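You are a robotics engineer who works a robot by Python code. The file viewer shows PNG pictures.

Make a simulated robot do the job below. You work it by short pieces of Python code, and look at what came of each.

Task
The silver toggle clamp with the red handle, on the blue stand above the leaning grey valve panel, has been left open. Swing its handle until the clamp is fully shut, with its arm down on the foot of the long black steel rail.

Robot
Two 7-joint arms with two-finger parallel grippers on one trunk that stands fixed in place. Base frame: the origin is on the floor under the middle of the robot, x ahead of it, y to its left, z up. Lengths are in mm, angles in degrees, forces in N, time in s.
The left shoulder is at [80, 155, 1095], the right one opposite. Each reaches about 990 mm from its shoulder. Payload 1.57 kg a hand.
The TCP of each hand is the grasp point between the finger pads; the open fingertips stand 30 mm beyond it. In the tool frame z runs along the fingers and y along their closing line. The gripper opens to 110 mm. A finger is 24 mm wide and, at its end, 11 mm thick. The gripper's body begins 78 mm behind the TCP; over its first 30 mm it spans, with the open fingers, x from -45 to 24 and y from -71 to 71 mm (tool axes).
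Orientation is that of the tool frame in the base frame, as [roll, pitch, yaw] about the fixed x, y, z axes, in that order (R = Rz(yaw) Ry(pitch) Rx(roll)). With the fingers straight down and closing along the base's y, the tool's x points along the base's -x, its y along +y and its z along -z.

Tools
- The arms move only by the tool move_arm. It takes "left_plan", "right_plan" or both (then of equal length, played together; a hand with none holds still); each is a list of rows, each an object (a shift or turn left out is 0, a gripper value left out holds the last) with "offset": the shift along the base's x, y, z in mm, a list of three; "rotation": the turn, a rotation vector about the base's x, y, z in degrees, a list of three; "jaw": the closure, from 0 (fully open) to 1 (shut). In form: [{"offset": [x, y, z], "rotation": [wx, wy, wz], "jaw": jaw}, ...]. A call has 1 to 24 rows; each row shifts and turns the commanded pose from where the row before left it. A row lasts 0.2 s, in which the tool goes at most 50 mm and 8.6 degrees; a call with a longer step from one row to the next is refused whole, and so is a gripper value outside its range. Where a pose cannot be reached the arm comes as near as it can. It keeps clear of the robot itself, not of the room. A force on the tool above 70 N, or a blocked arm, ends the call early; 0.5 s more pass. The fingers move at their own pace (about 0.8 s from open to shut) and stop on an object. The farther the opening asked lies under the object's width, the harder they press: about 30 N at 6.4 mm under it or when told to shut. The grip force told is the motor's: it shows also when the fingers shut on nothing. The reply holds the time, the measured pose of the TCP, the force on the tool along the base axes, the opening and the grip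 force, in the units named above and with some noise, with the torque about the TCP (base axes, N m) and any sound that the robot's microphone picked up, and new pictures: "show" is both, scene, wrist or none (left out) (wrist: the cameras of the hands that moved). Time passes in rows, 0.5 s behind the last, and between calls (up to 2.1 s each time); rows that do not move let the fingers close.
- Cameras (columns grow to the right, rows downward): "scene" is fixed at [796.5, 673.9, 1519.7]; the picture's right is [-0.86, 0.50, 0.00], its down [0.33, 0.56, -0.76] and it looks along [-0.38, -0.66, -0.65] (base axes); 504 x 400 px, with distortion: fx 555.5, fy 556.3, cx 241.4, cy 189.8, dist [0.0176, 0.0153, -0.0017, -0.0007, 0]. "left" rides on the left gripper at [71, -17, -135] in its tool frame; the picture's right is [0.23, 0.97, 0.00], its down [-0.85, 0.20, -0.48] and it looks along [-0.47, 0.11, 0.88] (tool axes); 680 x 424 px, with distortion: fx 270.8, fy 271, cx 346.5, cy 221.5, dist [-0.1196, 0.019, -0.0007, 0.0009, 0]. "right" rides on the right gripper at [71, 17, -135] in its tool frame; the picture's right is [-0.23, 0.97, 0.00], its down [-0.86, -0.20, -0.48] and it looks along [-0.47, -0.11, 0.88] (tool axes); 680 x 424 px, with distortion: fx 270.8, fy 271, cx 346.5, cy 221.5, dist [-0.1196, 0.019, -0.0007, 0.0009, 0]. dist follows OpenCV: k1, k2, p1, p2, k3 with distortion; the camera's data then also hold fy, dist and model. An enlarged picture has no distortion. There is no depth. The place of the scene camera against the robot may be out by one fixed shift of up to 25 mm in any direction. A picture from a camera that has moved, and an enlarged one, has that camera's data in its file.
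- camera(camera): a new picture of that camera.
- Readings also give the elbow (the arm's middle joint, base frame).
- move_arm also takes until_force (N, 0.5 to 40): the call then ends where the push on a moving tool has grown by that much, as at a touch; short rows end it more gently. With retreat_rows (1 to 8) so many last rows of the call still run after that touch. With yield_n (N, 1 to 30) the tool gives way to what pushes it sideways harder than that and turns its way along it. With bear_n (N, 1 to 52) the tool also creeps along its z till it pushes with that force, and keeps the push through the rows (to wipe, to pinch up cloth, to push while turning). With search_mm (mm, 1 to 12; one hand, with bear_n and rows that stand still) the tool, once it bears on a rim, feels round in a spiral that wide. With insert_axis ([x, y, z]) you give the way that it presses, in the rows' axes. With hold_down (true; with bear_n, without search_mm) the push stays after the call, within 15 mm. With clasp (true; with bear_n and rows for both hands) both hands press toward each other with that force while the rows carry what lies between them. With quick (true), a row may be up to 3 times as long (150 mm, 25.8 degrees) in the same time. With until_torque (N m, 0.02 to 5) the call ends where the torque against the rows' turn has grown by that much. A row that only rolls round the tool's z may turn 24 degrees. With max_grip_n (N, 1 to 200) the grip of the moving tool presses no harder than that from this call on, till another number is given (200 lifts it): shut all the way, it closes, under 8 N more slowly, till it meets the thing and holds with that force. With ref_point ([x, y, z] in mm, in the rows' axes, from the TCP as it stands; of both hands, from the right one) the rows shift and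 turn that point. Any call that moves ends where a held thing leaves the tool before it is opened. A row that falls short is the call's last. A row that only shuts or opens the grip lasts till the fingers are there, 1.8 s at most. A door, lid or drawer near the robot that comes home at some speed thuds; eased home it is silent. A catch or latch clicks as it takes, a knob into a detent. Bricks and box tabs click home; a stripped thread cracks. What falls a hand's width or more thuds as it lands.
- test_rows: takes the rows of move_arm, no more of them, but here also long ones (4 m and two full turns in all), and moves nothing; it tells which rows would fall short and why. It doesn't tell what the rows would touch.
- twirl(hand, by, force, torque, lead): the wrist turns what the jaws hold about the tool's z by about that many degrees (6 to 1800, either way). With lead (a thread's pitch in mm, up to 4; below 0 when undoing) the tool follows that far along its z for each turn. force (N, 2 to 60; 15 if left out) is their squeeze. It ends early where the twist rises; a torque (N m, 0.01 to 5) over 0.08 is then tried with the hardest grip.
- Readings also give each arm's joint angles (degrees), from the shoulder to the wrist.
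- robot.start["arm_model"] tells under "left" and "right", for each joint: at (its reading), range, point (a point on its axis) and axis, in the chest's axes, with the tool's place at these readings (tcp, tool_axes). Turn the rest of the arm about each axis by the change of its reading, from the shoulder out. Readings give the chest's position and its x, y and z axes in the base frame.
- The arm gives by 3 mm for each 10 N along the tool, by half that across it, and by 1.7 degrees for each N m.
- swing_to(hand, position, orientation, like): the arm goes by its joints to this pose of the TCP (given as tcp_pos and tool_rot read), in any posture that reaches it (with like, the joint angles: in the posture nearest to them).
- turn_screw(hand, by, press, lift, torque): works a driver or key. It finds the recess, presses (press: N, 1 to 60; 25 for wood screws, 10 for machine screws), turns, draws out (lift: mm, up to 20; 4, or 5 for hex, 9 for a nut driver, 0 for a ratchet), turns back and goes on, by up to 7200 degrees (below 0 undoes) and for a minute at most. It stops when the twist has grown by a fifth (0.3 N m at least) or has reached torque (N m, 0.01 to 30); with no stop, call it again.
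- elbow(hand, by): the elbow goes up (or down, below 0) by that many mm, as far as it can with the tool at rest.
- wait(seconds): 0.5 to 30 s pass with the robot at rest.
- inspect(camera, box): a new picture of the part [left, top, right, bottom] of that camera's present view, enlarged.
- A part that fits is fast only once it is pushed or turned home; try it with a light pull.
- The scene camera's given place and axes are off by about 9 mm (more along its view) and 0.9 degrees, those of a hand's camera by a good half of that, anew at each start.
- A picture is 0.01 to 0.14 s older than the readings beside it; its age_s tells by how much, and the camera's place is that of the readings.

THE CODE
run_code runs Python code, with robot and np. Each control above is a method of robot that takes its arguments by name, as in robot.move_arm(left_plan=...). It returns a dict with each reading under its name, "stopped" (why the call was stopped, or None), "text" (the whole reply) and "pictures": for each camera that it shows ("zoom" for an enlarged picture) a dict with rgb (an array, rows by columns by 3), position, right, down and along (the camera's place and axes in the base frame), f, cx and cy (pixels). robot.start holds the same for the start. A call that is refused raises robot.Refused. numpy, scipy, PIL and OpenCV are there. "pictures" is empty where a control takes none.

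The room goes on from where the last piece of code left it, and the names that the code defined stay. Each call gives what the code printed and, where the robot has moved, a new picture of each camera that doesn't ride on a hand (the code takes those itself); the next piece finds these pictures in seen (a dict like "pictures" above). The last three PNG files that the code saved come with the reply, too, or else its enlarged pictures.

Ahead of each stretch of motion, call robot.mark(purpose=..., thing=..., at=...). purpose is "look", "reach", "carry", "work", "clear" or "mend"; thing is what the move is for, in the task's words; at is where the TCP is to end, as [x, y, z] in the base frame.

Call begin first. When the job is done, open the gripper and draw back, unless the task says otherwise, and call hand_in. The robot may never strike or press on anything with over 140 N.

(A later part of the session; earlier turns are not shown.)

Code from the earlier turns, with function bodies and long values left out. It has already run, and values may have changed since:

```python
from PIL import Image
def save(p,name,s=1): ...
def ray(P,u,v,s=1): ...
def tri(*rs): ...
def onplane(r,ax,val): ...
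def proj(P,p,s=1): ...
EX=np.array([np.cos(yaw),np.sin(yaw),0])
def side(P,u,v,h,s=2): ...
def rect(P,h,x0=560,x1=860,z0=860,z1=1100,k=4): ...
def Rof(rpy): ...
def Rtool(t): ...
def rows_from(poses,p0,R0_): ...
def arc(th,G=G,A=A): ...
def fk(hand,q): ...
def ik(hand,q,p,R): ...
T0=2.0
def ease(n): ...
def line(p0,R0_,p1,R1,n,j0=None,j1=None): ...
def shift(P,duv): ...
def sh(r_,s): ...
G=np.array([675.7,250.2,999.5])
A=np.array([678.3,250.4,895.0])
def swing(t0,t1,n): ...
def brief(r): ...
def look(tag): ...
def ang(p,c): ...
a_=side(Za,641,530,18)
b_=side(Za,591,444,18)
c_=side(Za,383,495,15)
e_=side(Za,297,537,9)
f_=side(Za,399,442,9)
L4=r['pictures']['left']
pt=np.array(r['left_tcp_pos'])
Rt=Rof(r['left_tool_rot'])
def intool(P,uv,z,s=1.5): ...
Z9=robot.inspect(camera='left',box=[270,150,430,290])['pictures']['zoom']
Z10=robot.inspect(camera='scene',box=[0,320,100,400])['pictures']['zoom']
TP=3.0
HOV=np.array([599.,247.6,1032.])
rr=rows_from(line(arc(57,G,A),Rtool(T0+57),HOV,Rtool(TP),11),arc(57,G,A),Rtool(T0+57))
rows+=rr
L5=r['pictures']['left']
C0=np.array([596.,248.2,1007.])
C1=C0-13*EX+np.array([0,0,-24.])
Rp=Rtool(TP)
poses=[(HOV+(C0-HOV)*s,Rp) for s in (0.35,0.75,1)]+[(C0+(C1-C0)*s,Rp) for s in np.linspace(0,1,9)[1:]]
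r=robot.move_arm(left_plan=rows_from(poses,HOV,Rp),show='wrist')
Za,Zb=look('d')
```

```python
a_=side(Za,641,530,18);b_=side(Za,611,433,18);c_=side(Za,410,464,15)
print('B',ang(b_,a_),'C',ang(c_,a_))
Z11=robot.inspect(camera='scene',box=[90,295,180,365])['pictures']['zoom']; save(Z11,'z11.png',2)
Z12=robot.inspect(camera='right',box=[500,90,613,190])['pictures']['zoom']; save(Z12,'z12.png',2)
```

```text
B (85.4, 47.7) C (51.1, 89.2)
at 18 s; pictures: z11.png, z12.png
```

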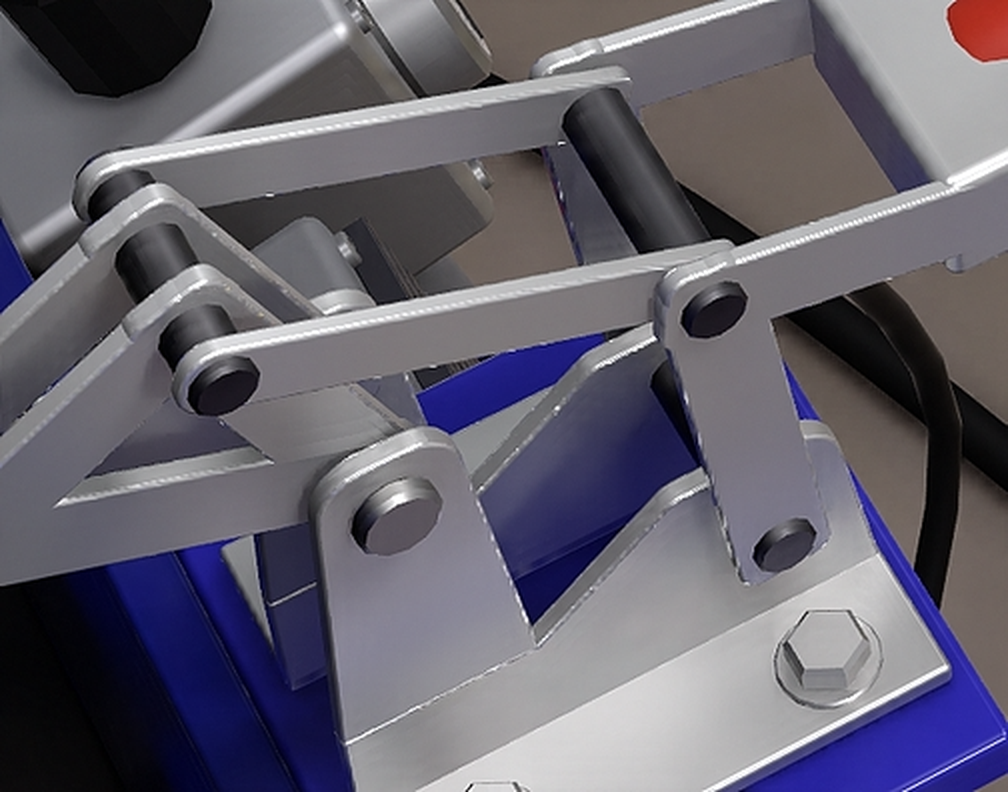

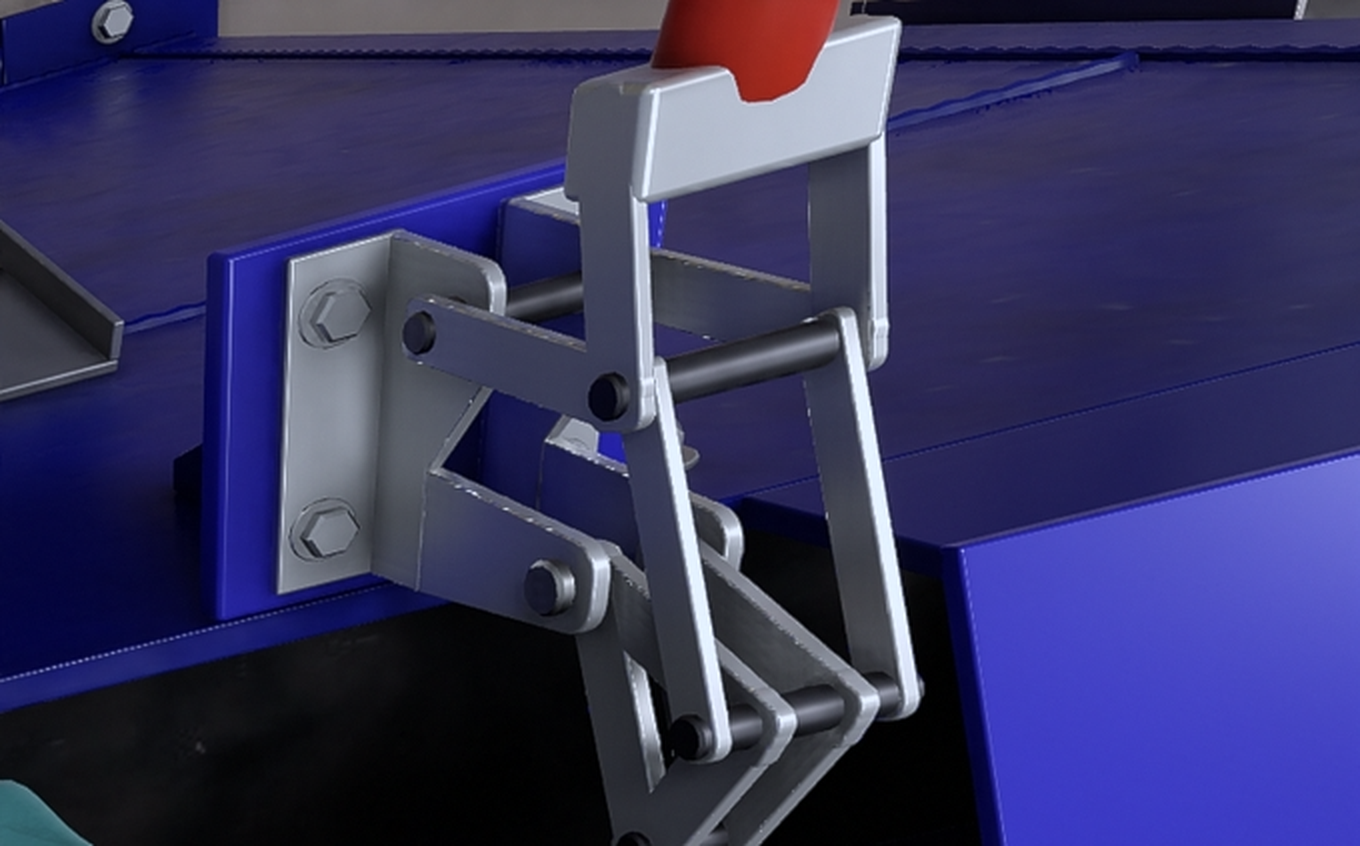

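```python
C2=C1+np.array([-2.,0,-6.])
robot.mark(purpose='work',thing='red handle of the toggle clamp',at=[float(x) for x in C2])
r=robot.move_arm(left_plan=[{'offset':[-1,0,-3]}]*2); brief(r)
Z13=robot.inspect(camera='scene',box=[90,295,180,365])['pictures']['zoom']; save(Z13,'z13.png',2)
```

```text
t: 18.5
left_tcp_pos: [583.3, 247.6, 991.1]
left_tool_rot: [179.9, 3.8, -178.0]
left_contact_force: [1.6, 1.4, 28.9]
left_torque: [0.06, 0.11, -0.01]
left_width: 0.0
left_grasp_force: 23.1
left_joint angles: [10.6, 24.2, 3.2, 105.1, -14.0, 46.5, 3.3]
left_elbow: [271.9, 244.3, 1427.3]
left joints allow a turn about the tool's z of: [210.0, -230.0]
at 19 s; pictures: scene, z13.png
```

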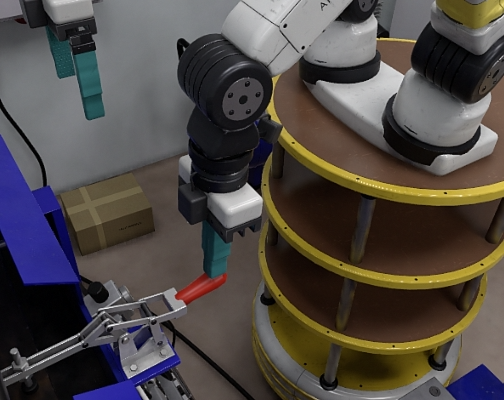

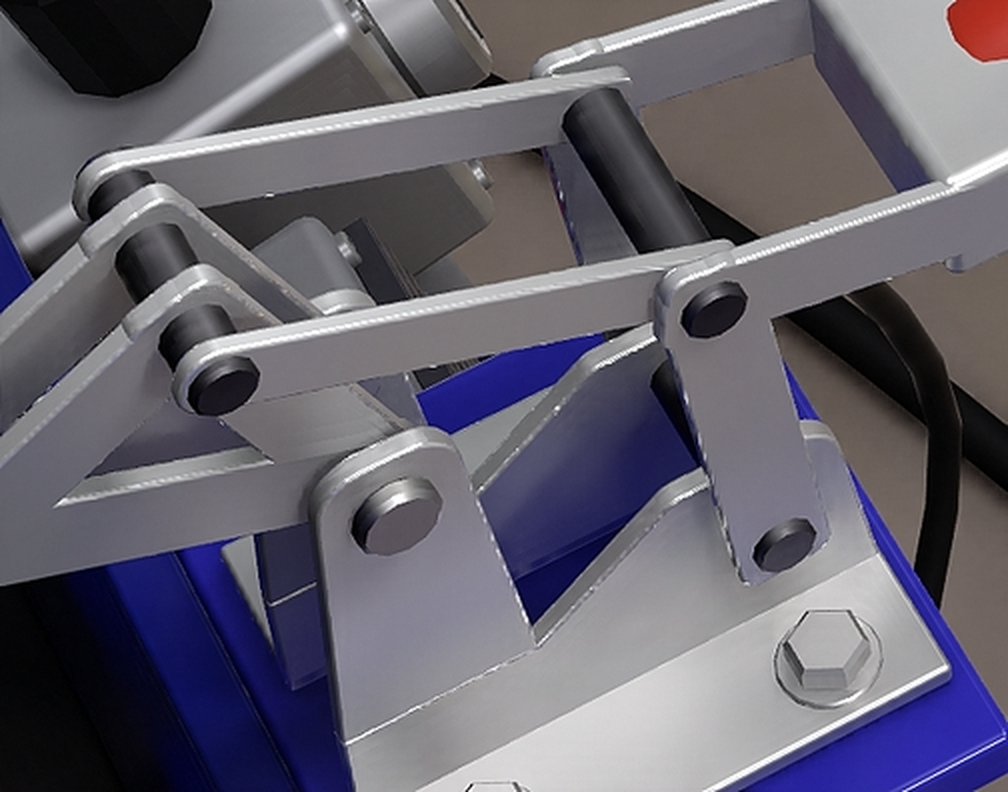

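```python
END=np.array([540.,275.,1120.])
robot.mark(purpose='clear',thing='red handle of the toggle clamp',at=[float(x) for x in END])
M=C2+np.array([3,0,90.])
poses=[((1-s)**2*C2+2*s*(1-s)*M+s*s*END,Rp) for s in ease(8)]
rows=rows_from(poses,C2,Rp); rows[3]['jaw']=0.0
r=robot.move_arm(left_plan=rows,show='wrist'); brief(r)
save(r['pictures']['left'],'l7.png',1.5)
Z14=robot.inspect(camera='scene',box=[90,295,180,365])['pictures']['zoom']; save(Z14,'z14.png',2)
Z15=robot.inspect(camera='scene',box=[0,230,240,400])['pictures']['zoom']; save(Z15,'z15.png',2)
```

```text
t: 20.5
left_tcp_pos: [539.3, 274.1, 1120.4]
left_tool_rot: [-179.9, 3.2, -177.8]
left_contact_force: [-0.6, 0.2, 0.4]
left_torque: [0.01, -0.01, -0.02]
left_width: 109.9
left_grasp_force: 0.1
left_joint angles: [12.5, 10.5, 3.5, 101.1, -10.3, 64.0, -3.2]
left_elbow: [186.9, 238.2, 1464.4]
left joints allow a turn about the tool's z of: [170.0, -180.0]
at 20 s; pictures: scene, l7.png, z14.png, z15.png
```

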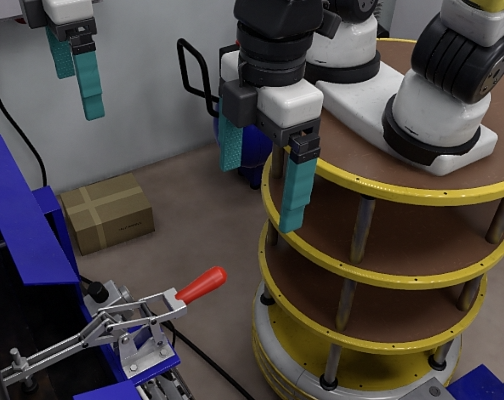

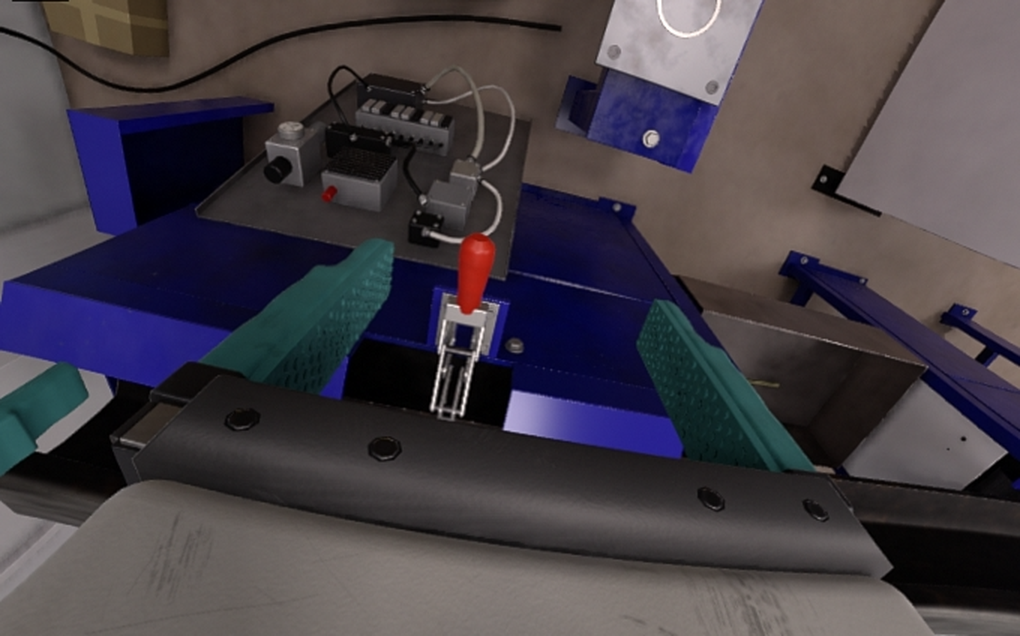

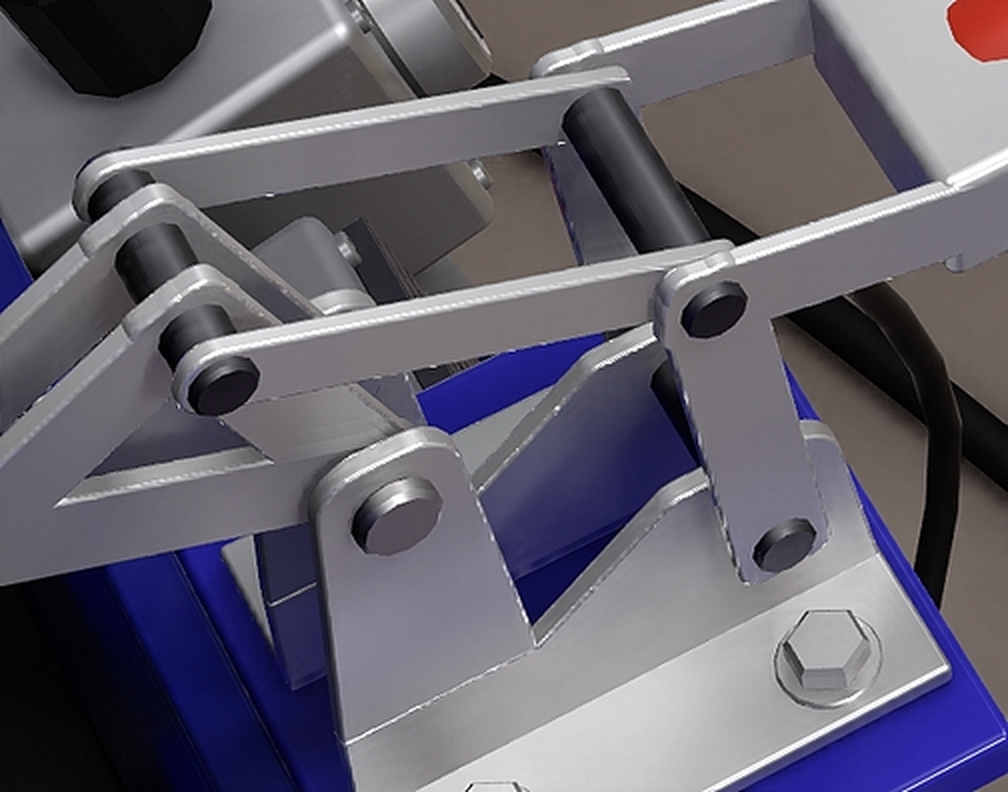

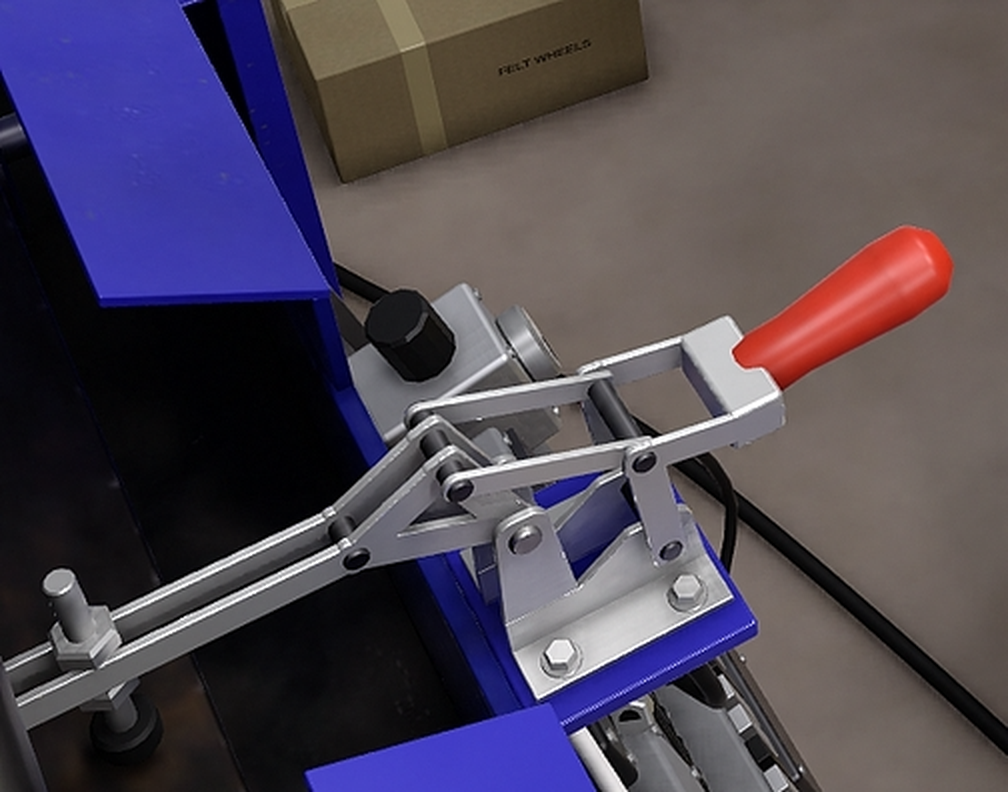

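Request:
hand_in()

```text
Handed in.
```

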